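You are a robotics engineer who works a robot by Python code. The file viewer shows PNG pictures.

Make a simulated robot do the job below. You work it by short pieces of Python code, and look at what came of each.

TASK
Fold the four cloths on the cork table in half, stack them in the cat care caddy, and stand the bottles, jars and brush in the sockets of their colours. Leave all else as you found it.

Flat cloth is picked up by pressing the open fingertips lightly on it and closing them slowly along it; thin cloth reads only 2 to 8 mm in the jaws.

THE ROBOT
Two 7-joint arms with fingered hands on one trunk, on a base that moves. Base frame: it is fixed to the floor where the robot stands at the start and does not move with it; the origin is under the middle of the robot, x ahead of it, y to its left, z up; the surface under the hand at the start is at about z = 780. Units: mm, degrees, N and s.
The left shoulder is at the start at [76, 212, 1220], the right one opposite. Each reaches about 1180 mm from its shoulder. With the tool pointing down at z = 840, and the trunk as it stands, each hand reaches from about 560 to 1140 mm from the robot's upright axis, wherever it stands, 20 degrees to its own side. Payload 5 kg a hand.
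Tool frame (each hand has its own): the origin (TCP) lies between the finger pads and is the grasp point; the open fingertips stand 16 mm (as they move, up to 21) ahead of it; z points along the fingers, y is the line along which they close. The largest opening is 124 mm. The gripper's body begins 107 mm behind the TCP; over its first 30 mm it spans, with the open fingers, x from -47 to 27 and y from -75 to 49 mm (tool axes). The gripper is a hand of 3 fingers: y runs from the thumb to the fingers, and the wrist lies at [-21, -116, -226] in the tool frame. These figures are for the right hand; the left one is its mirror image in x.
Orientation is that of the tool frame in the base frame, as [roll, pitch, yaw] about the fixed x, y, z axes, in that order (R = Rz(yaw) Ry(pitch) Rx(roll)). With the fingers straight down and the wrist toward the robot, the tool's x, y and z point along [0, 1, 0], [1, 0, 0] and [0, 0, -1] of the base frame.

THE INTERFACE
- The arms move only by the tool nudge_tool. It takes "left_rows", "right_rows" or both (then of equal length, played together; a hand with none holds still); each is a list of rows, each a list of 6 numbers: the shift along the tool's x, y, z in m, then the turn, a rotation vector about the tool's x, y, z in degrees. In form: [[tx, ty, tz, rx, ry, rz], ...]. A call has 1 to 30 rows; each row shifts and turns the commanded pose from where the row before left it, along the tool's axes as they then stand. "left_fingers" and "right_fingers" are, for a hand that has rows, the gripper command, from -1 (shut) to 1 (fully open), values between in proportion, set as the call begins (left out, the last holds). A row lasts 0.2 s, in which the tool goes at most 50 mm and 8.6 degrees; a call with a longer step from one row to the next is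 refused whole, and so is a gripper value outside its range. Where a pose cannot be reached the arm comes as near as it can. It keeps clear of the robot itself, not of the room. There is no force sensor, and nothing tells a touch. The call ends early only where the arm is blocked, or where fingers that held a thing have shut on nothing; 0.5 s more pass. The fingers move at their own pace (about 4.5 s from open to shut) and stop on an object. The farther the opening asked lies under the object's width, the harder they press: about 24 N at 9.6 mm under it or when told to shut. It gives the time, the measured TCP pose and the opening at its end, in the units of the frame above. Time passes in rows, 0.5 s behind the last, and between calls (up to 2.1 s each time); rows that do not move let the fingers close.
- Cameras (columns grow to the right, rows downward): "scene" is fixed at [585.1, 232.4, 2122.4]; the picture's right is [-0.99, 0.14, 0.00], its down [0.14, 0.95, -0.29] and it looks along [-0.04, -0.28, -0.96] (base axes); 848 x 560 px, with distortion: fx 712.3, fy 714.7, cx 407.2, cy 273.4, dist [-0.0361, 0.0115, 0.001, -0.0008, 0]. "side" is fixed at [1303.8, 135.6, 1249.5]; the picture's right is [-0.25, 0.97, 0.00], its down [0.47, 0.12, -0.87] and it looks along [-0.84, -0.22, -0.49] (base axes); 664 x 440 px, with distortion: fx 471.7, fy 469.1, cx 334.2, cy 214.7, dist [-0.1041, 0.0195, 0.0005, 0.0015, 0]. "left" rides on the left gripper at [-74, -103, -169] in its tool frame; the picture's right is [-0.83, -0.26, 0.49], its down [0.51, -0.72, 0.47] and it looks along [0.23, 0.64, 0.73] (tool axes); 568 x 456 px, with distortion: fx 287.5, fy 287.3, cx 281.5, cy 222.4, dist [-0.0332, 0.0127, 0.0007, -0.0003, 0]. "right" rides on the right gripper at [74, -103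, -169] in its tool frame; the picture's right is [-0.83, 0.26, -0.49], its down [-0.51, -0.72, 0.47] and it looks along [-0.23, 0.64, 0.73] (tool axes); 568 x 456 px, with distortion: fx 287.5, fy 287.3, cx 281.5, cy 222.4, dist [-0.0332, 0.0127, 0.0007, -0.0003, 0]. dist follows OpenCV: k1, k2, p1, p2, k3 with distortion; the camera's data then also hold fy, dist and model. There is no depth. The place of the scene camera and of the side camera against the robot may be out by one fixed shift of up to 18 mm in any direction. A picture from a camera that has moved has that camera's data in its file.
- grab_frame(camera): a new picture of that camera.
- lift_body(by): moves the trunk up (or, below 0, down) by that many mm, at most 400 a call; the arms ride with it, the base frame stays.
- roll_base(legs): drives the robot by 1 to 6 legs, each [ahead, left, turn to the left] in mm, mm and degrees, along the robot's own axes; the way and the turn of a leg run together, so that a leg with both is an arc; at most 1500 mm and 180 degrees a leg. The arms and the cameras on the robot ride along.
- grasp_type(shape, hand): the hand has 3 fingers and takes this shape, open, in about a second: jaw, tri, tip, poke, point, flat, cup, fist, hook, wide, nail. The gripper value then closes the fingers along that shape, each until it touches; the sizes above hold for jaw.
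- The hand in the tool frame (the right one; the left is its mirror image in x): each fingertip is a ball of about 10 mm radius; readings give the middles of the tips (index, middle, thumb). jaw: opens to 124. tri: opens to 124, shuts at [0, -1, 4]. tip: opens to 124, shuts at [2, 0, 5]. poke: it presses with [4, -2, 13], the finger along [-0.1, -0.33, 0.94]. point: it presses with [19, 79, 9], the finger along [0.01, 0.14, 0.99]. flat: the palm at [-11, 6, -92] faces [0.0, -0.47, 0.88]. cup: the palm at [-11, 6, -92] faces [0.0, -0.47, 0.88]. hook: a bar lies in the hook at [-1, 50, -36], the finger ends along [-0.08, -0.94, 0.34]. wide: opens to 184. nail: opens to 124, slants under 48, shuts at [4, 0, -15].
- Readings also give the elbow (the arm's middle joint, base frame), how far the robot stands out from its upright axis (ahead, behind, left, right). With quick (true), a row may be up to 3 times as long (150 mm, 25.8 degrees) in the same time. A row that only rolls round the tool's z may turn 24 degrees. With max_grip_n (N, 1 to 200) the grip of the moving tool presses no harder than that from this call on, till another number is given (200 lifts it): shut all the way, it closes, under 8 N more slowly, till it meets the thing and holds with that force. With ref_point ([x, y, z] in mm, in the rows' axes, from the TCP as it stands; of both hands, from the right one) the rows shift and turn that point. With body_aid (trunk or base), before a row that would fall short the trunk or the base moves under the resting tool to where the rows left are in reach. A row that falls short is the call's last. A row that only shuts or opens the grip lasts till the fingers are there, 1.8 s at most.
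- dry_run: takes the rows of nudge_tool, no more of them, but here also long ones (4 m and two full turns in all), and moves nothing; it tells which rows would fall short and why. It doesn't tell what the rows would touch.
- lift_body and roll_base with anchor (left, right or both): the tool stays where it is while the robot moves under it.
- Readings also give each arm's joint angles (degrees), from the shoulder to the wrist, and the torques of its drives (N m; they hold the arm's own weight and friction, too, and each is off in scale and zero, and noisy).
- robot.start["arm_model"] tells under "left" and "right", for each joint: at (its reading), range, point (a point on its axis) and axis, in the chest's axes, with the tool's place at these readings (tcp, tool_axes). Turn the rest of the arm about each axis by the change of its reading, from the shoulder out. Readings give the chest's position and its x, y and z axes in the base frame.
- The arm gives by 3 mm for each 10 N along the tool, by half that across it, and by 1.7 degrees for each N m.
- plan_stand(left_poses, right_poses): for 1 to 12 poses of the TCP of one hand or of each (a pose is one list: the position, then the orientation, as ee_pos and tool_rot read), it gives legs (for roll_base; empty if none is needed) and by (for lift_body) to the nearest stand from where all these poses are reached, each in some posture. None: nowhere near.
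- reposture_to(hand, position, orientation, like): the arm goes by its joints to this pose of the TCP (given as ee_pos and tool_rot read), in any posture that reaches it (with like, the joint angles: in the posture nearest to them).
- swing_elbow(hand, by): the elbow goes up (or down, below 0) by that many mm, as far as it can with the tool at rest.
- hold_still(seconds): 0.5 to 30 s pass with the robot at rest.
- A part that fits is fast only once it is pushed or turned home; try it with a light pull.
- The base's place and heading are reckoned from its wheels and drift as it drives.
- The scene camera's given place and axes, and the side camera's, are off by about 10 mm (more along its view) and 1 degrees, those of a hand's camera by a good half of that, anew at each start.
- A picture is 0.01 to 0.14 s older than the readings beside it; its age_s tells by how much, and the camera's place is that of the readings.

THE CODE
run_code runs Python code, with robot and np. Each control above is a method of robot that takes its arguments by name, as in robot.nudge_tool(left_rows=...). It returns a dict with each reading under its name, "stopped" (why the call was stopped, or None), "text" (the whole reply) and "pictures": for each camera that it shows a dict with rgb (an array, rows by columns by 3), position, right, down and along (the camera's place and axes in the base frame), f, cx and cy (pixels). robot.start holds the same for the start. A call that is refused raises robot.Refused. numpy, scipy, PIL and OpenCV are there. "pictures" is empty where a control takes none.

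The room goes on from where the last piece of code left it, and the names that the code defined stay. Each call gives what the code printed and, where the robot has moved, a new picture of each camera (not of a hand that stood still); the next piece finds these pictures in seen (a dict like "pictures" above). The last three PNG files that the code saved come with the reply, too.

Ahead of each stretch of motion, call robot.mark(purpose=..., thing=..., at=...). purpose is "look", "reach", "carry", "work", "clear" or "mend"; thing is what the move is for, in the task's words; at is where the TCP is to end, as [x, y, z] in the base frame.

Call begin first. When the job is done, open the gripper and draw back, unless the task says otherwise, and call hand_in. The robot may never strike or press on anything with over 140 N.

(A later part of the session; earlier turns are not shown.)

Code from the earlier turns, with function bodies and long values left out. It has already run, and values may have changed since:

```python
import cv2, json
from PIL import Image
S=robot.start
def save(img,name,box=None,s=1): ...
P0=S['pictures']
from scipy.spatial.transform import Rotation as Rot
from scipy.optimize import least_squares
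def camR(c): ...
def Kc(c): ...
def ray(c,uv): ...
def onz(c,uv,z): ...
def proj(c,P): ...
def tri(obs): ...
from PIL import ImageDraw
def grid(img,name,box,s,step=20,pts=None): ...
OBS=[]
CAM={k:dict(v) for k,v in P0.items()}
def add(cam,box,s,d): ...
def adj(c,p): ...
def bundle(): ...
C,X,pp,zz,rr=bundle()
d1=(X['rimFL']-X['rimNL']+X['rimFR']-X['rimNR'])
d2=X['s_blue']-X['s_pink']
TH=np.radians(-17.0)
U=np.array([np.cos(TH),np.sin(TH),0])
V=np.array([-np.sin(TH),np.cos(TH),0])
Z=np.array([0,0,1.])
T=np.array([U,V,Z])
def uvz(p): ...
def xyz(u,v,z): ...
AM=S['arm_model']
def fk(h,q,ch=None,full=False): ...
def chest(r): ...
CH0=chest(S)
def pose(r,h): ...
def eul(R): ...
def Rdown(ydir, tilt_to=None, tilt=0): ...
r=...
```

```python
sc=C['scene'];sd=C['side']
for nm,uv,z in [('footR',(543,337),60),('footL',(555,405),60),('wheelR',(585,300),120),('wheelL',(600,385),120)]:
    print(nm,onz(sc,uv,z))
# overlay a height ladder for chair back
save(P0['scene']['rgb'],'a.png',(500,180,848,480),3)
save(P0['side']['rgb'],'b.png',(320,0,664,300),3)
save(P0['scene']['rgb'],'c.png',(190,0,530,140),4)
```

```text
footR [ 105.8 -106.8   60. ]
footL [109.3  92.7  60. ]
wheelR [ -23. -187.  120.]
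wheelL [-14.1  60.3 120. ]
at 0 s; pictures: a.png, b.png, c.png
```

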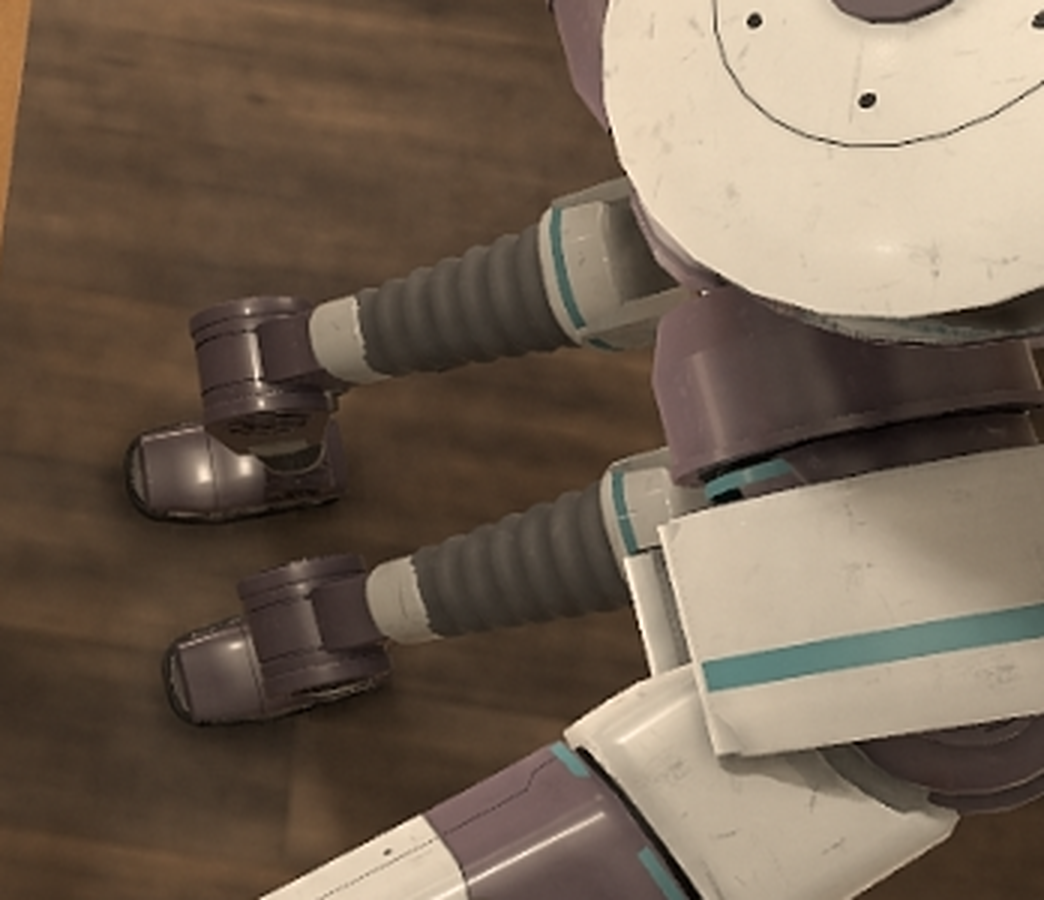

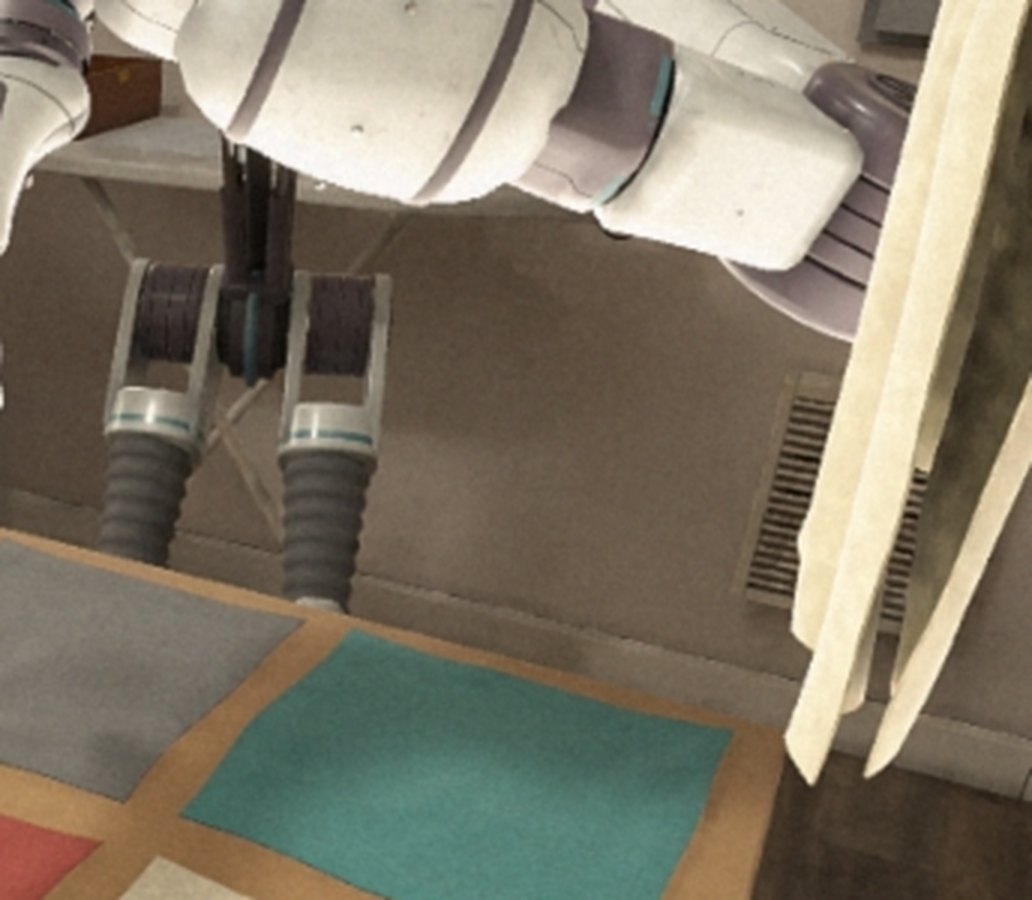

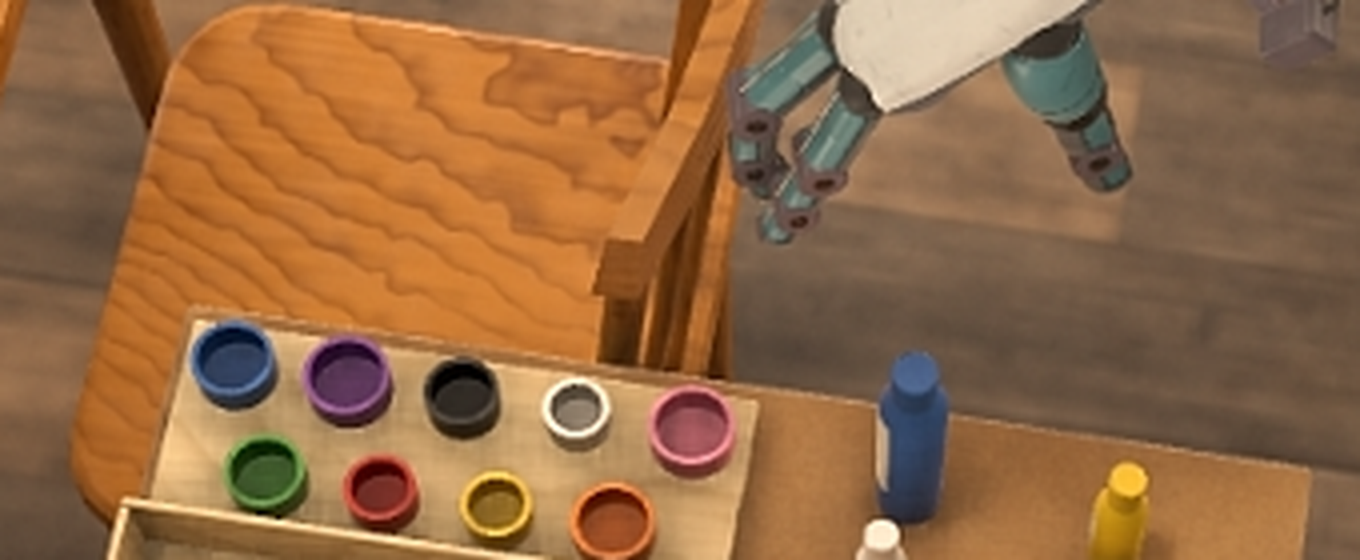

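```python
save(P0['scene']['rgb'],'a.png',(60,480,340,560),5)
save(P0['side']['rgb'],'b.png',(520,0,664,440),3)
save(P0['left']['rgb'],'c.png',(0,0,284,456),2.5)
for uv in [(88,558),(135,546),(172,539),(190,552),(222,543),(270,547),(287,559)]:
    print(uv,[uvz(onz(sc,uv,z)).round().tolist() for z in (900,1100,1300,1500,1700)])
for uv in [(589,261),(611,258),(583,245),(592,150),(612,100),(632,0),(664,130)]:
    d=T@ray(sd,uv);p=uvz(sd['position'])
    print(uv,[(p+d*(u-p[0])/d[0]).round().tolist() for u in (1000,900,800,700,600,500)])
```

```text
(88, 558) [[964.0, 596.0, 900.0], [887.0, 565.0, 1100.0], [810.0, 533.0, 1300.0], [734.0, 502.0, 1500.0], [657.0, 470.0, 1700.0]]
(135, 546) [[894.0, 566.0, 900.0], [829.0, 540.0, 1100.0], [764.0, 513.0, 1300.0], [698.0, 486.0, 1500.0], [633.0, 460.0, 1700.0]]
(172, 539) [[838.0, 546.0, 900.0], [782.0, 523.0, 1100.0], [726.0, 500.0, 1300.0], [670.0, 476.0, 1500.0], [614.0, 453.0, 1700.0]]
(190, 552) [[804.0, 561.0, 900.0], [754.0, 535.0, 1100.0], [703.0, 509.0, 1300.0], [653.0, 484.0, 1500.0], [603.0, 458.0, 1700.0]]
(222, 543) [[757.0, 539.0, 900.0], [714.0, 517.0, 1100.0], [671.0, 495.0, 1300.0], [629.0, 473.0, 1500.0], [586.0, 450.0, 1700.0]]
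(270, 547) [[679.0, 533.0, 900.0], [649.0, 512.0, 1100.0], [619.0, 491.0, 1300.0], [589.0, 469.0, 1500.0], [560.0, 448.0, 1700.0]]
(287, 559) [[649.0, 547.0, 900.0], [624.0, 523.0, 1100.0], [599.0, 500.0, 1300.0], [574.0, 476.0, 1500.0], [549.0, 453.0, 1700.0]]
(589, 261) [[1000.0, 528.0, 1126.0], [900.0, 533.0, 1067.0], [800.0, 539.0, 1008.0], [700.0, 544.0, 949.0], [600.0, 550.0, 889.0], [500.0, 555.0, 830.0]]
(611, 258) [[1000.0, 536.0, 1131.0], [900.0, 546.0, 1074.0], [800.0, 555.0, 1017.0], [700.0, 565.0, 960.0], [600.0, 574.0, 903.0], [500.0, 583.0, 846.0]]
(583, 245) [[1000.0, 523.0, 1134.0], [900.0, 527.0, 1078.0], [800.0, 530.0, 1022.0], [700.0, 533.0, 967.0], [600.0, 536.0, 911.0], [500.0, 540.0, 855.0]]
(592, 150) [[1000.0, 516.0, 1179.0], [900.0, 516.0, 1145.0], [800.0, 516.0, 1111.0], [700.0, 516.0, 1077.0], [600.0, 515.0, 1043.0], [500.0, 515.0, 1009.0]]
(612, 100) [[1000.0, 519.0, 1201.0], [900.0, 520.0, 1178.0], [800.0, 521.0, 1154.0], [700.0, 522.0, 1131.0], [600.0, 523.0, 1107.0], [500.0, 523.0, 1084.0]]
(632, 0) [[1000.0, 517.0, 1239.0], [900.0, 517.0, 1233.0], [800.0, 517.0, 1228.0], [700.0, 517.0, 1222.0], [600.0, 517.0, 1217.0], [500.0, 518.0, 1211.0]]
(664, 130) [[1000.0, 540.0, 1193.0], [900.0, 551.0, 1166.0], [800.0, 562.0, 1138.0], [700.0, 573.0, 1111.0], [600.0, 584.0, 1083.0], [500.0, 595.0, 1056.0]]
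at 0 s; pictures: a.png, b.png, c.png
```

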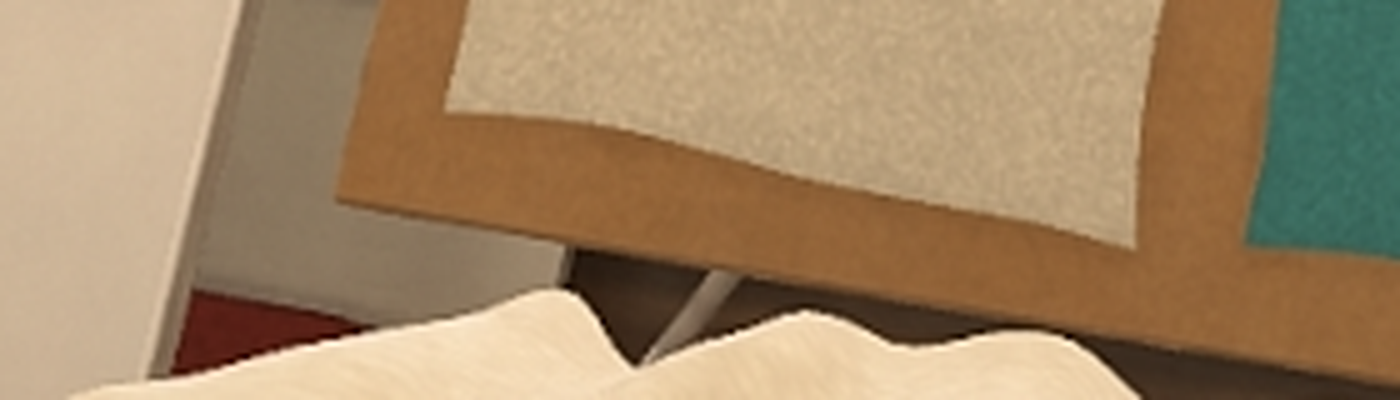

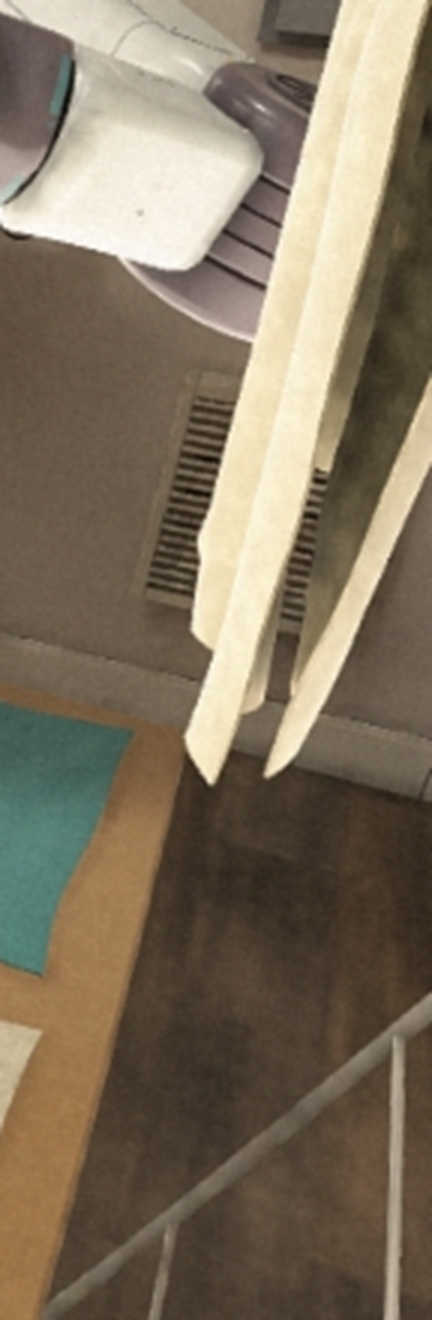

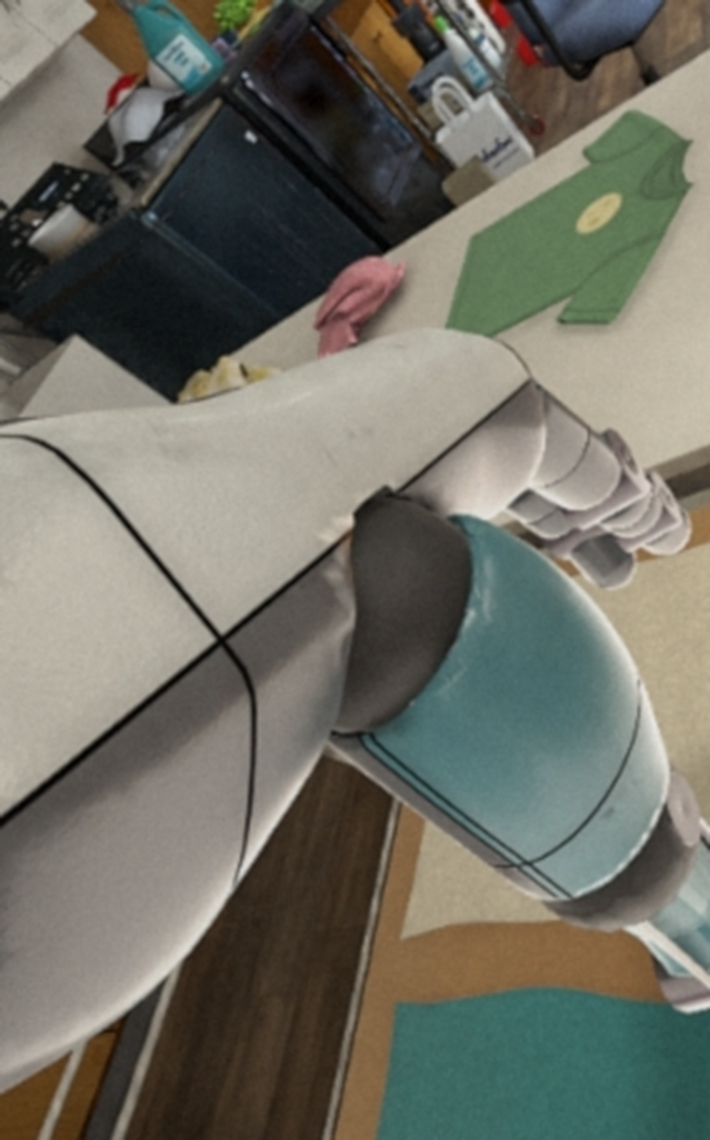

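```python
from scipy.spatial.transform import Slerp
from scipy.interpolate import CubicSpline, PchipInterpolator
LAST=S
CMD={h:pose(S,h) for h in('left','right')}
def rows_from(p0,R0,poses):
    rows=[]
    for p,R in poses:
        rows.append(list(R0.T@(p-p0)/1000)+list(np.degrees(Rot.from_matrix(R0.T@R).as_rotvec()))); p0,R0=p,R
    return [[float(a) for a in r] for r in rows]
def ik(h,q,p,R,ch,it=30):
    q=np.array(q,float); rg=np.array(AM[h]['range']); mid=rg.mean(1); hw=(rg[:,1]-rg[:,0])/2
    for k in range(it):
        P,Rt,pts,axs=fk(h,q,ch,True)
        e=np.r_[(p-P)/300,Rot.from_matrix(R@Rt.T).as_rotvec()]
        if np.abs(e).max()<2e-4: break
        J=np.vstack([np.cross(axs,P-pts).T/300,axs.T])
        W=np.diag(np.clip(1-((q-mid)/hw)**6,0.02,1))
        dq=W@J.T@np.linalg.solve(J@W@J.T+1e-4*np.eye(6),e)
        dq*=min(1,0.2/np.abs(dq).max())
        q=np.clip(q+np.degrees(dq),rg[:,0],rg[:,1])
    P,Rt,pts,axs=fk(h,q,ch,True)
    return q,np.linalg.norm(P-p),np.degrees(np.linalg.norm(Rot.from_matrix(R@Rt.T).as_rotvec())),pts
def interp(a,b,n):
    sl=Slerp([0,1],Rot.from_matrix([a[1],b[1]]))
    return [(a[0]+(b[0]-a[0])*t,sl(t).as_matrix()) for t in np.linspace(0,1,n+1)[1:]]
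def simulate(h,q,start,wps,ch):
    cur=start
    for nm,w in wps:
        for p,R in interp(cur,w,15): q,ep,er,pts=ik(h,q,p,R,ch)
        cur=w; print(h,nm,q.round(0),round(ep,1),round(er,1),'elbow',uvz(pts[3]).round(0),'wrist',uvz(pts[5]).round(0))
    return q
for sh in [np.array([110,-40,0.])]:
    ch=(CH0[0]+sh,CH0[1])
    for h in('left','right'):
        L=h=='left'; yd=-90 if L else 90; du=-95 if L else 95
        st=(CMD[h][0]+sh,CMD[h][1]); w=[]
        for nm,(u,v) in dict(red=(800,101),gray=(509,100),teal=(507,383),cream=(799,383)).items():
            y=90 if nm=='cream' else yd
            w+=[(nm,(xyz(u+du,v,797),Rdown(y))),('up',(xyz(u+du,v,980),Rdown(y))),('cad',(xyz(803+du,-100,980),Rdown(y))),
                ('lay',(xyz(803+du,-175 if nm!='cream' else -100,835),Rdown(y,V if nm!='cream' else -V,25))),('off',(xyz(803+du,-140,930),Rdown(y)))]
        simulate(h,S[h+'_joint angles'],st,w,ch)
r=robot.dry_run(left_rows=rows_from(*CMD['left'],interp(CMD['left'],(xyz(590,100,860),Rdown(-90)),12)),right_rows=rows_from(*CMD['right'],interp(CMD['right'],(xyz(780,100,960),Rdown(90)),12)))
print(r)
```

```text
left red [ 90.  32. -77. 103.  90. -64. -44.] 0.0 0.0 elbow [ 423.  540. 1021.] wrist [ 726.  217. 1022.]
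left up [102.  32. -71. 108. 100. -73. -35.] 0.0 0.0 elbow [ 453.  552. 1107.] wrist [ 726.  217. 1205.]
left cad [104.  11. -76. 102.  91. -68. -20.] 0.0 0.0 elbow [ 553.  411. 1110.] wrist [ 729.   16. 1205.]
left lay [106.  -8. -93.  85.  80. -76. -14.] 0.0 0.0 elbow [ 593.  256. 1113.] wrist [ 729. -165. 1088.]
left off [102.   7. -80.  99.  86. -65. -20.] 0.0 0.0 elbow [ 559.  379. 1087.] wrist [ 729.  -24. 1155.]
left gray [ 85.  51. -90. 142.  68. -55. -19.] 0.0 0.0 elbow [ 286.  633. 1038.] wrist [ 435.  216. 1022.]
left up [101.  50. -75. 144.  92. -64. -10.] 55.8 6.2 elbow [ 332.  643. 1129.] wrist [ 481.  232. 1200.]
left cad [106.  12. -78. 102.  92. -66. -20.] 0.0 0.0 elbow [ 555.  415. 1125.] wrist [ 729.   16. 1205.]
left lay [107.  -8. -95.  85.  82. -74. -13.] 0.0 0.0 elbow [ 596.  256. 1125.] wrist [ 729. -165. 1088.]
left off [104.   8. -82.  99.  88. -63. -20.] 0.0 0.0 elbow [ 562.  382. 1101.] wrist [ 729.  -24. 1155.]
left teal [ 84.  83. -83. 129. 107. -56. -75.] 0.0 0.0 elbow [  64.  692. 1173.] wrist [ 433.  499. 1022.]
left up [ 98.  89. -71. 136. 121. -72. -66.] 0.0 0.0 elbow [  33.  689. 1214.] wrist [ 433.  499. 1205.]
left cad [108.  12. -80. 102.  94. -64. -20.] 0.0 0.0 elbow [ 556.  418. 1138.] wrist [ 729.   16. 1205.]
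left lay [109.  -8. -96.  85.  84. -73. -13.] 0.0 0.0 elbow [ 598.  255. 1137.] wrist [ 729. -165. 1088.]
left off [105.   8. -84.  99.  89. -61. -20.] 0.0 0.0 elbow [ 565.  385. 1114.] wrist [ 729.  -24. 1155.]
left cream [  94.   40.  -84.  109.   45. -115.  137.] 0.0 0.0 elbow [ 384.  592. 1062.] wrist [ 683.  267. 1022.]
left up [ 123.   42.  -97.  115.   69. -115.  142.] 0.0 0.0 elbow [ 404.  610. 1244.] wrist [ 683.  267. 1205.]
left cad [ 134.  -15. -105.   89.  101. -109.  172.] 0.0 0.0 elbow [ 594.  199. 1330.] wrist [ 687. -216. 1205.]
left lay [ 134.   -9. -120.   97.  101.  -69.  172.] 0.0 0.0 elbow [ 594.  254. 1324.] wrist [ 687. -110. 1088.]
left off [ 137.  -23. -113.   83.  107. -100.  171.] 0.0 0.0 elbow [ 583.  133. 1342.] wrist [ 687. -256. 1155.]
right red [-47. 147.  41.  87. -25.  25. 111.] 0.1 0.0 elbow [ 712. -297. 1296.] wrist [ 916.  -15. 1022.]
right up [-29. 147.  37.  93. -22.  33. 117.] 0.0 0.0 elbow [ 669. -315. 1417.] wrist [ 916.  -15. 1205.]
right cad [-19. 131.  24.  96. -19.  42. 102.] 0.0 0.0 elbow [ 605. -443. 1419.] wrist [ 919. -216. 1205.]
right lay [-49. 115.  42.  84.   1.  51.  65.] 0.0 0.0 elbow [ 588. -528. 1242.] wrist [ 919. -375.  990.]
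right off [-22. 127.  23.  95. -21.  41.  98.] 0.0 0.0 elbow [ 604. -467. 1384.] wrist [ 919. -256. 1155.]
right gray [-39. 147.  32. 130.  18. -15.  72.] 0.0 0.0 elbow [ 698. -306. 1349.] wrist [ 625.  -16. 1022.]
right up [-12. 147.  30. 136.  96.  -8.  10.] 0.0 0.0 elbow [ 602. -336. 1511.] wrist [ 625.  -16. 1205.]
right cad [-31. 121.  46.  96. 138. -49. -61.] 0.0 0.0 elbow [ 600. -495. 1334.] wrist [ 919. -216. 1205.]
right lay [ -66.  110.   68.   84.  164.  -52. -103.] 7.1 1.5 elbow [ 564. -549. 1191.] wrist [ 922. -374.  998.]
right off [-42. 115.  56.  95. 131. -51. -63.] 0.0 0.0 elbow [ 588. -523. 1278.] wrist [ 919. -256. 1155.]
right teal [-66. 147.  75. 109.  58. -42.  31.] 191.4 15.3 elbow [ 719. -286. 1177.] wrist [ 718.  140. 1053.]
right up [-63. 147.  90. 113.  74. -56.  25.] 152.1 13.3 elbow [ 721. -284. 1207.] wrist [ 703.  159. 1204.]
right cad [-64. 115.  92.  96. 116. -63. -49.] 0.0 0.0 elbow [ 597. -519. 1209.] wrist [ 919. -216. 1205.]
right lay [ -66.  110.   68.   84.  164.  -52. -103.] 7.1 1.5 elbow [ 564. -549. 1191.] wrist [ 922. -374.  998.]
right off [-42. 115.  56.  95. 131. -51. -63.] 0.0 0.0 elbow [ 588. -523. 1278.] wrist [ 919. -256. 1155.]
right cream [-66. 147.  78.  71. 104. -39. -27.] 257.3 16.9 elbow [ 719. -285. 1178.] wrist [ 990.   46. 1064.]
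right up [-62. 147.  90.  74. 101. -54. -21.] 215.8 14.8 elbow [ 721. -284. 1212.] wrist [ 982.   74. 1205.]
right cad [-64. 115.  91.  96. 116. -63. -49.] 0.0 0.0 elbow [ 597. -519. 1211.] wrist [ 919. -216. 1205.]
right lay [-64. 126.  78.  93.  95. -66. -36.] 0.0 0.0 elbow [ 653. -447. 1197.] wrist [ 919. -110. 1088.]
right off [-65. 112.  87.  95. 118. -60. -56.] 0.0 0.0 elbow [ 580. -536. 1206.] wrist [ 919. -256. 1155.]
{'stopped': None, 'text': 'every row is in reach\nleft fingertips at the last pose, as now bent (base frame): [[564.0, -142.0, 857.0], [587.0, -150.0, 856.0], [614.0, -8.0, 859.0]]\nright fingertips at the last pose, as now bent (base frame): [[788.0, -62.0, 956.0], [812.0, -69.0, 955.0], [754.0, -201.0, 958.0]]', 'every row is in reach': '', 'left fingertips at the last pose, as now bent (base frame)': [[564.0, -142.0, 857.0], [587.0, -150.0, 856.0], [614.0, -8.0, 859.0]], 'right fingertips at the last pose, as now bent (base frame)': [[788.0, -62.0, 956.0], [812.0, -69.0, 955.0], [754.0, -201.0, 958.0]], 'pictures': {}}
at 0 s; pictures: scene, side
```

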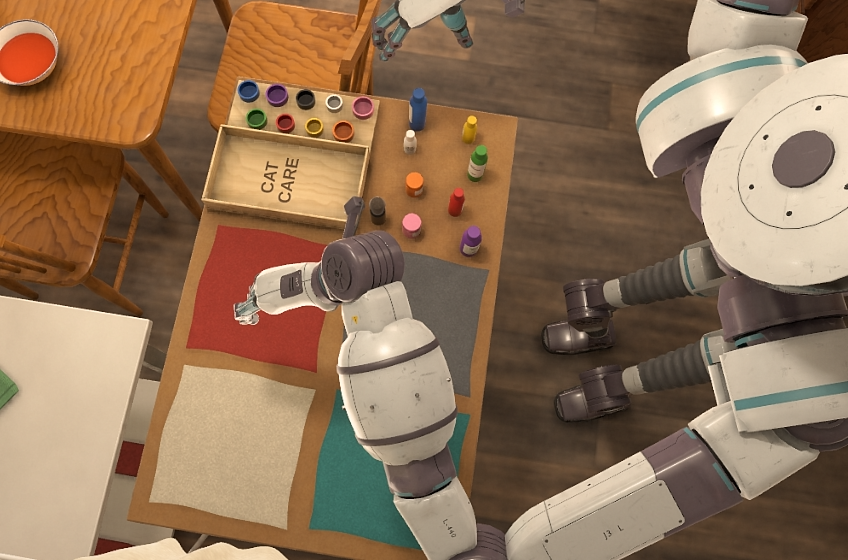

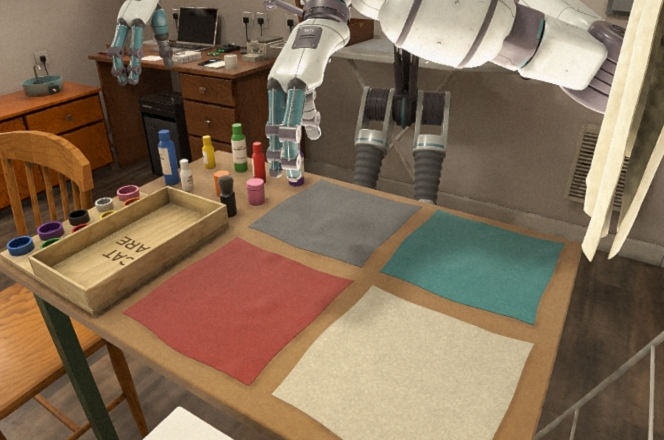

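```python
def rodr(a,t):
    K=np.array([[0,-a[2],a[1]],[a[2],0,-a[0]],[-a[1],a[0],0]]); return np.eye(3)+np.sin(t)*K+(1-np.cos(t))*K@K
AX={h:np.array(AM[h]['axis'])/np.linalg.norm(AM[h]['axis'],axis=1)[:,None] for h in AM}
PT={h:np.array(AM[h]['point']) for h in AM}
def fk(h,q,ch=None,full=False):
    m=AM[h]; R=np.eye(3); t=np.zeros(3); pts=[];axs=[]
    for i in range(7):
        a=AX[h][i];p=PT[h][i]
        pts.append(R@p+t);axs.append(R@a)
        Ri=rodr(a,np.radians(q[i]-m['at'][i])); t=t+R@(p-Ri@p);R=R@Ri
    P=R@np.array(m['tcp'])+t; Rt=R@np.array(m['tool_axes']).T
    cp,cR=ch
    if full: return cp+cR@P,cR@Rt,np.array(pts)@cR.T+cp,np.array(axs)@cR.T
    return cp+cR@P,cR@Rt
def swivel(h,pts):
    n=pts[5]-pts[1];n/=np.linalg.norm(n); up=Z-n*(n@Z);up/=np.linalg.norm(up)
    out=np.cross(up,n)*(1 if h=='left' else -1); e=pts[3]-pts[1]
    return np.degrees(np.arctan2(e@up,e@out)) # 0 = elbow out, 90 = up
def iks(h,p,R,sw,ch,seed=None):
    q=np.array(seed if seed is not None else [100,25,-80,100,70,-60,0],float)
    def f(q):
        P,Rt,pts,axs=fk(h,q,ch,True)
        return np.r_[(p-P)/300,Rot.from_matrix(R@Rt.T).as_rotvec(),np.radians((swivel(h,pts)-sw+180)%360-180)]
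    s=least_squares(f,q,x_scale=50,max_nfev=40); q=(s.x+180)%360-180
    if s.cost>1e-5: return None
    return q
def variants(q):
    out=[]
    for a in(0,1):
        for b in(0,1):
            w=q.copy()
            if a: w[0]+=180;w[1]=180-w[1];w[2]+=180
            if b: w[4]+=180;w[5]=-w[5];w[6]+=180
            out.append((w+180)%360-180)
    return out
def margin(h,q):
    rg=np.array(AM[h]['range']); return min((q-rg[:,0]).min(),(rg[:,1]-q).min())
def segd(a,b,c,d):
    t=np.linspace(0,1,15)[:,None]; A=a+(b-a)*t;B=c+(d-c)*t
    return np.linalg.norm(A[:,None]-B[None],axis=2).min()
def report(h,nm,p,R,ch,sws=(0,25,50)):
    for sw in sws:
        q=iks(h,p,R,sw,ch)
        if q is None: print(h,nm,sw,'none');continue
        if q[1]>90: q=variants(q)[2]
        if q[5]>0: q=variants(q)[1]
        pts=fk(h,q,ch,True)[2]
        print(h,nm,sw,q.round(0),'m',round(margin(h,q)),round(margin(h,variants(q)[1])),'elb',uvz(pts[3]).round(0))
sh=np.array([110,-60,0.]);ch=(CH0[0]+sh,CH0[1])
K=dict(red=(800,101),gray=(509,100),teal=(507,383),cream=(799,383))
for h in('left','right'):
    du=-98 if h=='left' else 98
    for nm,(u,v) in K.items(): report(h,nm,xyz(u+du,v,797),Rdown(90),ch)
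    report(h,'cadup',xyz(803+du,-190,960),Rdown(90),ch)
    report(h,'layL',xyz(803+du,-100,835),Rdown(90,-V,25),ch)
    report(h,'layR',xyz(803+du,-175,835),Rdown(90,V,20),ch)
```

```text
left red 0 [ 106.   12. -102.  105.   66. -116.  167.] m -1 -1 elb [ 555.  400. 1113.]
left red 25 [ 124.    6. -121.  105.   83.  -96.  172.] m 0 19 elb [ 586.  354. 1249.]
left red 50 [ 139.   -6. -137.  105.   97.  -75.  172.] m 0 10 elb [ 588.  257. 1360.]
left gray 0 [ 106.   10. -116.  139.   78. -115. -150.] m 0 0 elb [ 558.  387. 1099.]
left gray 25 [ 125.   -2. -128.  139.   85.  -91. -147.] m 5 5 elb [ 601.  299. 1251.]
left gray 50 [ 142.  -17. -136.  139.   92.  -67. -146.] m 5 5 elb [ 587.  169. 1374.]
left teal 0 [  85.   66.  -93.  147.   38. -118.  154.] m -3 -3 elb [ 190.  658. 1090.]
left teal 25 [ 127.   55. -140.  147.   49. -101.  173.] m -3 -3 elb [ 305.  647. 1235.]
left teal 50 [ 143.   35. -161.  147.   54.  -81. -172.] m -14 -14 elb [ 420.  561. 1353.]
left cream 0 [ 102.   43.  -95.  110.   50. -109.  141.] m 6 6 elb [ 390.  590. 1112.]
left cream 25 [ 126.   36. -125.  110.   66.  -91.  152.] m 20 22 elb [ 444.  563. 1253.]
left cream 50 [ 142.   21. -148.  110.   78.  -71.  159.] m -1 -1 elb [ 497.  475. 1368.]
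left cadup 0 [ 116.  -21.  -92.   81.   84. -125.  174.] m -10 -10 elb [ 608.  130. 1202.]
left cadup 25 [ 133.  -23. -106.   81.  103. -108.  172.] m 0 0 elb [ 594.  108. 1316.]
left cadup 50 [ 149.  -29. -118.   81.  120.  -93.  166.] m -6 -6 elb [ 549.   53. 1408.]
left layL 0 [111.   2. -99. 100.  79. -95. 173.] m -1 20 elb [ 592.  320. 1149.]
left layL 25 [ 128.   -3. -115.  100.   94.  -75.  174.] m -2 20 elb [ 602.  279. 1285.]
left layL 50 [ 144.  -13. -130.  100.  112.  -56.  169.] m 3 10 elb [ 580.  192. 1396.]
left layR 0 [ 104.  -30. -105.   65.   70. -134.  167.] m -19 -19 elb [ 578.   57. 1108.]
left layR 25 [ 118.  -34. -119.   65.   93. -120.  170.] m -11 -11 elb [ 580.   26. 1197.]
left layR 50 [ 131.  -42. -133.   65.  112. -106.  166.] m -19 -19 elb [ 553.  -28. 1269.]
right red 0 [102.  42. -90.  87. 100. -47. -38.] m 57 30 elb [ 690. -383. 1115.]
right red 25 [ 123.   38. -122.   87.  127.  -31.  -49.] m 25 25 elb [ 715. -347. 1233.]
right red 50 [ 137.   26. -148.   87.  177.  -22.  -85.] m -13 -1 elb [ 721. -266. 1328.]
right gray 0 [ 99.  51. -97. 129.  60. -44.  11.] m 15 3 elb [ 654. -450. 1106.]
right gray 25 [ 128.   42. -131.  129.   49.  -25.   35.] m 15 15 elb [ 701. -384. 1258.]
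right gray 50 [ 144.   25. -152.  129.   -5.  -15.  101.] m -5 -11 elb [ 705. -264. 1381.]
right teal 0 [ 106.   15. -101.  103.   60.  -45.   25.] m 38 17 elb [ 722. -156. 1113.]
right teal 25 [ 124.    8. -121.  103.   61.  -27.   41.] m 26 26 elb [ 725. -101. 1248.]
right teal 50 [ 139.   -4. -138.  103.   36.  -11.   84.] m 9 9 elb [ 677.  -18. 1357.]
right cream 0 [106.  10. -94.  59. 102. -45. -33.] m 33 25 elb [ 717. -116. 1116.]
right cream 25 [ 118.    7. -118.   59.  131.  -34.  -42.] m 29 29 elb [ 722.  -90. 1196.]
right cream 50 [ 127.   -1. -141.   59.  171.  -28.  -63.] m -7 6 elb [ 705.  -39. 1261.]
right cadup 0 [112.  71. -86.  95. 118. -65. -56.] m 46 48 elb [ 568. -571. 1201.]
right cadup 25 [ 154.   63. -143.   95.  142.  -50.  -70.] m 4 4 elb [ 579. -543. 1334.]
right cadup 50 [ 166.   47. -171.   95.  175.  -43.  -95.] m -24 -24 elb [ 597. -461. 1442.]
right layL 0 [105.  53. -87.  93.  88. -73. -34.] m 42 26 elb [ 658. -460. 1149.]
right layL 25 [ 132.   48. -126.   93.  106.  -54.  -37.] m 21 21 elb [ 679. -428. 1277.]
right layL 50 [ 147.   35. -154.   93.  132.  -38.  -49.] m -7 -7 elb [ 687. -344. 1382.]
right layR 0 [ 81.  69. -66.  87. 135. -55. -81.] m 29 57 elb [ 546. -572. 1107.]
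right layR 25 [ 125.   67. -126.   87.  166.  -46. -101.] m -2 21 elb [ 587. -554. 1224.]
right layR 50 [ 145.   53. -162.   87. -160.  -47. -126.] m -15 -15 elb [ 634. -486. 1319.]
at 0 s; pictures: none, as the robot has not moved
```

```python
print('chair end',uvz(tri([(sc,(345.5,59.5)),(sd,(86,164.5))])))
d=T@ray(sd,(32,131));p=uvz(sd['position'])
print([(p+d*(u-p[0])/d[0]).round().tolist() for u in (700,670,640,610)])
sh=np.array([80,-70,0.]);ch=(CH0[0]+sh,CH0[1])
for h in('left','right'):
    du=-96 if h=='left' else 96; y=-90 if h=='left' else 90
    for nm,(u,v) in K.items(): report(h,nm,xyz(u+du,v,797),Rdown(y),ch,(10,35))
    report(h,'grayup',xyz(509+du,100,950),Rdown(y),ch,(10,35))
    report(h,'cadup',xyz(803+du,-190,960),Rdown(y),ch,(10,35))
    report(h,'layL',xyz(803+du,-100,835),Rdown(y,-V,25),ch,(10,35))
    report(h,'layR',xyz(803+du,-175,835),Rdown(y,V,25),ch,(10,35))
```

```text
chair end [ 725.6 -381.8  871.8]
[[700.0, -637.0, 895.0], [670.0, -705.0, 874.0], [640.0, -773.0, 853.0], [610.0, -841.0, 832.0]]
left red 10 [ 113.   33. -107.  100.  113.  -45.  -55.] m 40 40 elb [ 440.  523. 1167.]
left red 35 [ 131.   24. -132.  100.  145.  -30.  -76.] m 15 15 elb [ 483.  471. 1292.]
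left gray 10 [ 111.   52. -116.  140.   75.  -39.  -22.] m 4 4 elb [ 302.  615. 1161.]
left gray 35 [ 135.   37. -144.  140.   65.  -16.   -4.] m 3 -4 elb [ 395.  556. 1304.]
left teal 10 [ 81.  83. -77. 124. 110. -60. -80.] m 20 20 elb [  44.  654. 1169.]
left teal 35 [ 159.   68. -168.  124.  130.  -40.  -95.] m -21 -21 elb [ 133.  651. 1312.]
left cream 10 [ 110.   50. -101.   86.  125.  -64.  -85.] m 39 46 elb [ 319.  608. 1163.]
left cream 35 [ 131.   43. -135.   86.  151.  -52. -101.] m 12 12 elb [ 368.  580. 1273.]
left grayup 10 [ 129.   55. -110.  147.   97.  -44.  -22.] m -3 -3 elb [ 286.  624. 1265.]
left grayup 35 [ 158.   41. -141.  147.  112.  -20.  -34.] m -3 -3 elb [ 317.  556. 1434.]
left cadup 10 [ 124.    5. -100.   96.  109.  -46.  -25.] m 28 17 elb [ 562.  330. 1256.]
left cadup 35 [ 140.   -0. -118.   96.  139.  -30.  -42.] m 23 23 elb [ 548.  279. 1382.]
left layL 10 [ 111.   21. -109.   96.  148.  -27.  -79.] m 16 38 elb [ 501.  446. 1148.]
left layL 35 [ 127.   12. -131.   96. -156.  -25. -124.] m 8 16 elb [ 538.  388. 1268.]
left layR 10 [ 117.   -6. -105.   86.   93.  -64.  -16.] m 17 8 elb [ 583.  238. 1199.]
left layR 35 [ 132.  -12. -121.   86.  114.  -47.  -21.] m 11 11 elb [ 578.  187. 1311.]
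right red 10 [ 111.   38. -103.   82.  112.  -41.  -43.] m 44 35 elb [ 686. -366. 1161.]
right red 35 [ 128.   31. -132.   82.  146.  -28.  -62.] m 15 15 elb [ 700. -315. 1266.]
right gray 10 [ 112.   47. -111.  125.   62.  -36.   15.] m 19 7 elb [ 660. -432. 1169.]
right gray 35 [ 135.   34. -139.  125.   43.  -17.   47.] m 8 8 elb [ 686. -346. 1312.]
right teal 10 [ 114.   11. -108.   98.   66.  -37.   25.] m 34 17 elb [ 701. -144. 1167.]
right teal 35 [ 130.    3. -128.   98.   67.  -19.   42.] m 19 19 elb [ 684.  -81. 1290.]
right cream 10 [ 111.    5. -104.   50.  118.  -43.  -41.] m 28 28 elb [ 686.  -91. 1144.]
right cream 35 [ 120.    1. -127.   50.  150.  -35.  -53.] m 14 20 elb [ 683.  -61. 1206.]
right grayup 10 [ 128.   49. -107.  131.   81.  -42.   12.] m 13 4 elb [ 653. -449. 1263.]
right grayup 35 [ 153.   37. -137.  131.   84.  -19.   18.] m 10 10 elb [ 636. -383. 1423.]
right cadup 10 [ 131.   66. -110.   91.  127.  -59.  -61.] m 37 37 elb [ 567. -565. 1254.]
right cadup 35 [ 157.   55. -152.   91.  155.  -47.  -79.] m -5 -5 elb [ 579. -515. 1375.]
right layL 10 [ 117.   49. -103.   88.   96.  -66.  -36.] m 44 28 elb [ 656. -447. 1200.]
right layL 35 [ 137.   41. -136.   88.  117.  -48.  -42.] m 11 11 elb [ 669. -395. 1315.]
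right layR 10 [ 98.  67. -90.  82. 154. -52. -94.] m 10 57 elb [ 554. -571. 1143.]
right layR 35 [ 131.   60. -139.   82. -174.  -49. -116.] m -10 8 elb [ 596. -534. 1248.]
at 0 s; pictures: none, as the robot has not moved
```

```python
def show(r):
    print('t',r['t'],'stopped',r['stopped'],'base',r.get('robot x, y, heading'),'chest',r.get('chest position'))
    for h in('left','right'):
        p,R=pose(r,h); e=np.degrees(Rot.from_matrix(CMD[h][1].T@R).as_rotvec())
        print(' ',h,uvz(p),'dev',uvz(p-CMD[h][0]),e,'open',r[h+'_opening'],'q',np.round(r[h+'_joint angles']).astype(int).tolist(),'elb',uvz(r[h+'_elbow']).round(0))
robot.mark(purpose='reach',thing='red cloth',at=xyz(896,101,797).tolist())
r=robot.roll_base(legs=[[70,-60,6]]); LAST=r
CMD={h:pose(r,h) for h in('left','right')}; show(r)
p=xyz(840,-150,1000);R=Rdown(90)
q=iks('right',p,R,10,chest(r)); 
if q[1]>90:q=variants(q)[2]
if q[5]>0:q=variants(q)[1]
print(q)
r=robot.reposture_to(hand='right',position=p.tolist(),orientation=eul(R),like=q.tolist()); LAST=r
CMD['right']=(p,R); show(r); print(r['text'])
```

```text
t 1.8 stopped None base [74.5, -57.0, 6.2] chest [129.8, -47.6, 1229.9]
  left [ 773.6  195.7 1000.1] dev [0. 0. 0.] [0. 0. 0.] open 123.9 q [101, 24, -69, 110, 42, -99, 72] elb [ 409.  512. 1097.]
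  right [ 686.7 -284.9 1037.7] dev [0. 0. 0.] [0. 0. 0.] open 123.9 q [41, 141, -41, 140, 70, -10, 58] elb [ 318. -509. 1575.]
[ 152.4   75.9 -129.2  103.3  125.4  -56.8  -53.3]
t 8.7 stopped None base [74.5, -57.1, 6.2] chest [130.7, -48.0, 1229.8]
  left [774.2 195.4 999.8] dev [ 0.6 -0.3 -0.3] [0. 0. 0.] open 123.9 q [101, 24, -69, 110, 42, -99, 72] elb [ 409.  512. 1096.]
  right [ 840.1 -149.9 1000.5] dev [0.1 0.1 0.5] [-0.1 -0.2  0.1] open 123.9 q [146, 77, -122, 104, 123, -58, -52] elb [ 538. -567. 1267.]
t: 8.7
left_ee_pos: [797.5, -39.5, 999.8]
left_tool_rot: [180.0, 0.0, 95.8]
left_opening: 123.9
left_shape: jaw
left_fingertips: [[-8.7, 71.2, 4.2], [15.7, 71.4, 5.2], [0.1, -71.9, 1.7]]
left_joint angles: [101.1, 23.6, -69.1, 109.9, 41.9, -99.2, 72.4]
left_joint torques: [25.33, -5.25, 21.73, 2.15, -1.28, 0.36, 0.74]
left_elbow: [541.1, 369.9, 1096.0]
right_ee_pos: [759.6, -389.0, 1000.5]
right_tool_rot: [179.9, 0.2, 162.9]
right_opening: 123.9
right_shape: jaw
right_fingertips: [[9.2, 71.7, 4.1], [-15.4, 72.1, 4.6], [0.4, -71.5, 2.4]]
right_joint angles: [146.4, 77.1, -121.6, 103.5, 123.1, -58.3, -51.8]
right_joint torques: [22.99, -15.29, 16.69, 0.86, 1.0, 0.53, 0.22]
right_elbow: [349.0, -699.9, 1266.9]
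trunk travel left (down, up): [-415.0, 148.0]
robot x, y, heading: [74.5, -57.1, 6.2]
stands out: [820.0, 270.0, 460.0, 750.0]
chest position: [130.7, -48.0, 1229.8]
chest axes: [[0.8725, 0.0936, -0.4795], [-0.1067, 0.9943, 0.0], [0.4767, 0.0511, 0.8776]]
at 9 s; pictures: scene, right, left, side
```

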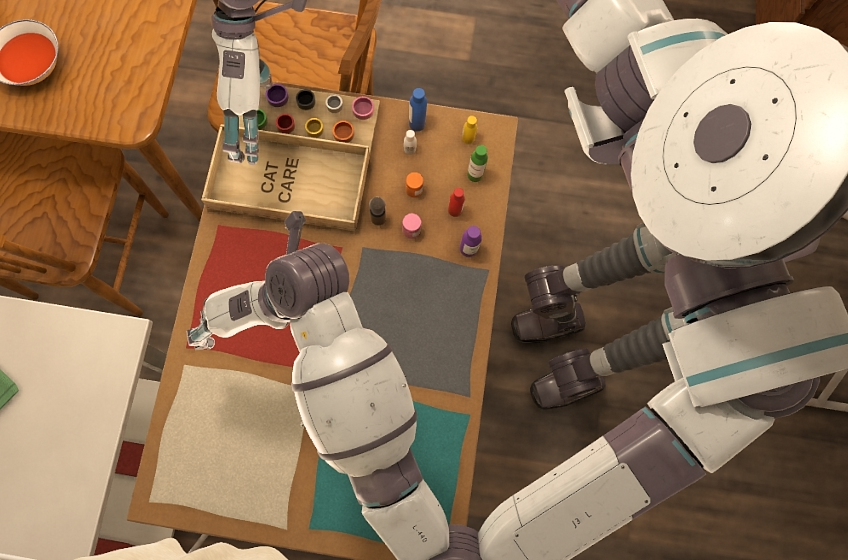

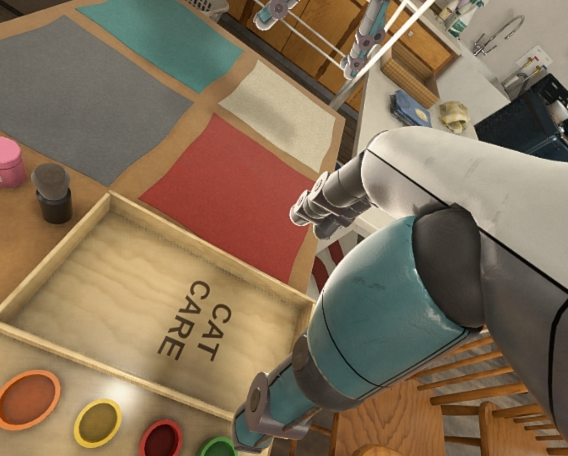

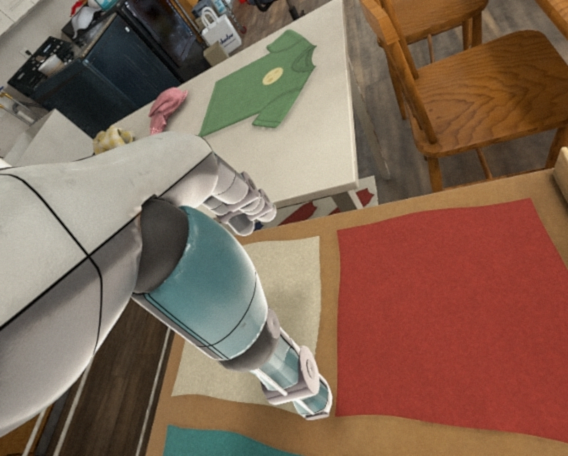

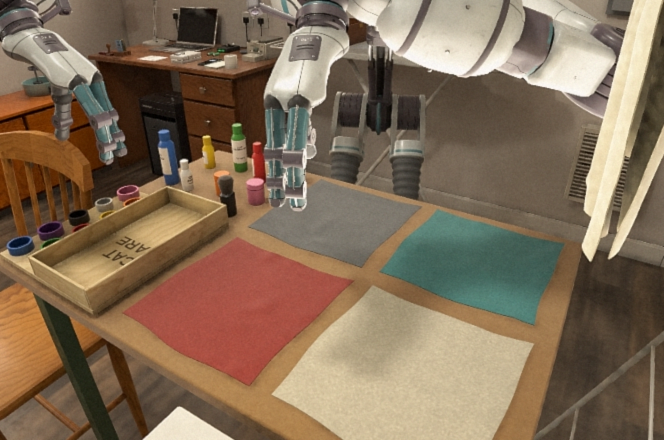

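```python
P1=seen; VIEW={}
def keep(tag,pics,r):
    for h in('left','right'):
        if h in pics: VIEW[h+tag]=dict(cam=dict(pics[h]),hand=h,pose=pose(r,h),stand=STAND)
STAND=0; keep('',P0,S); STAND=1; keep('1',P1,LAST)
save(P1['right']['rgb'],'a.png',(0,0,440,240),3.5)
save(P1['right']['rgb'],'b.png',(0,130,340,456),4)
save(P1['left']['rgb'],'c.png',(148,140,568,456),3.5)
```

```text
at 9 s; pictures: a.png, b.png, c.png
```

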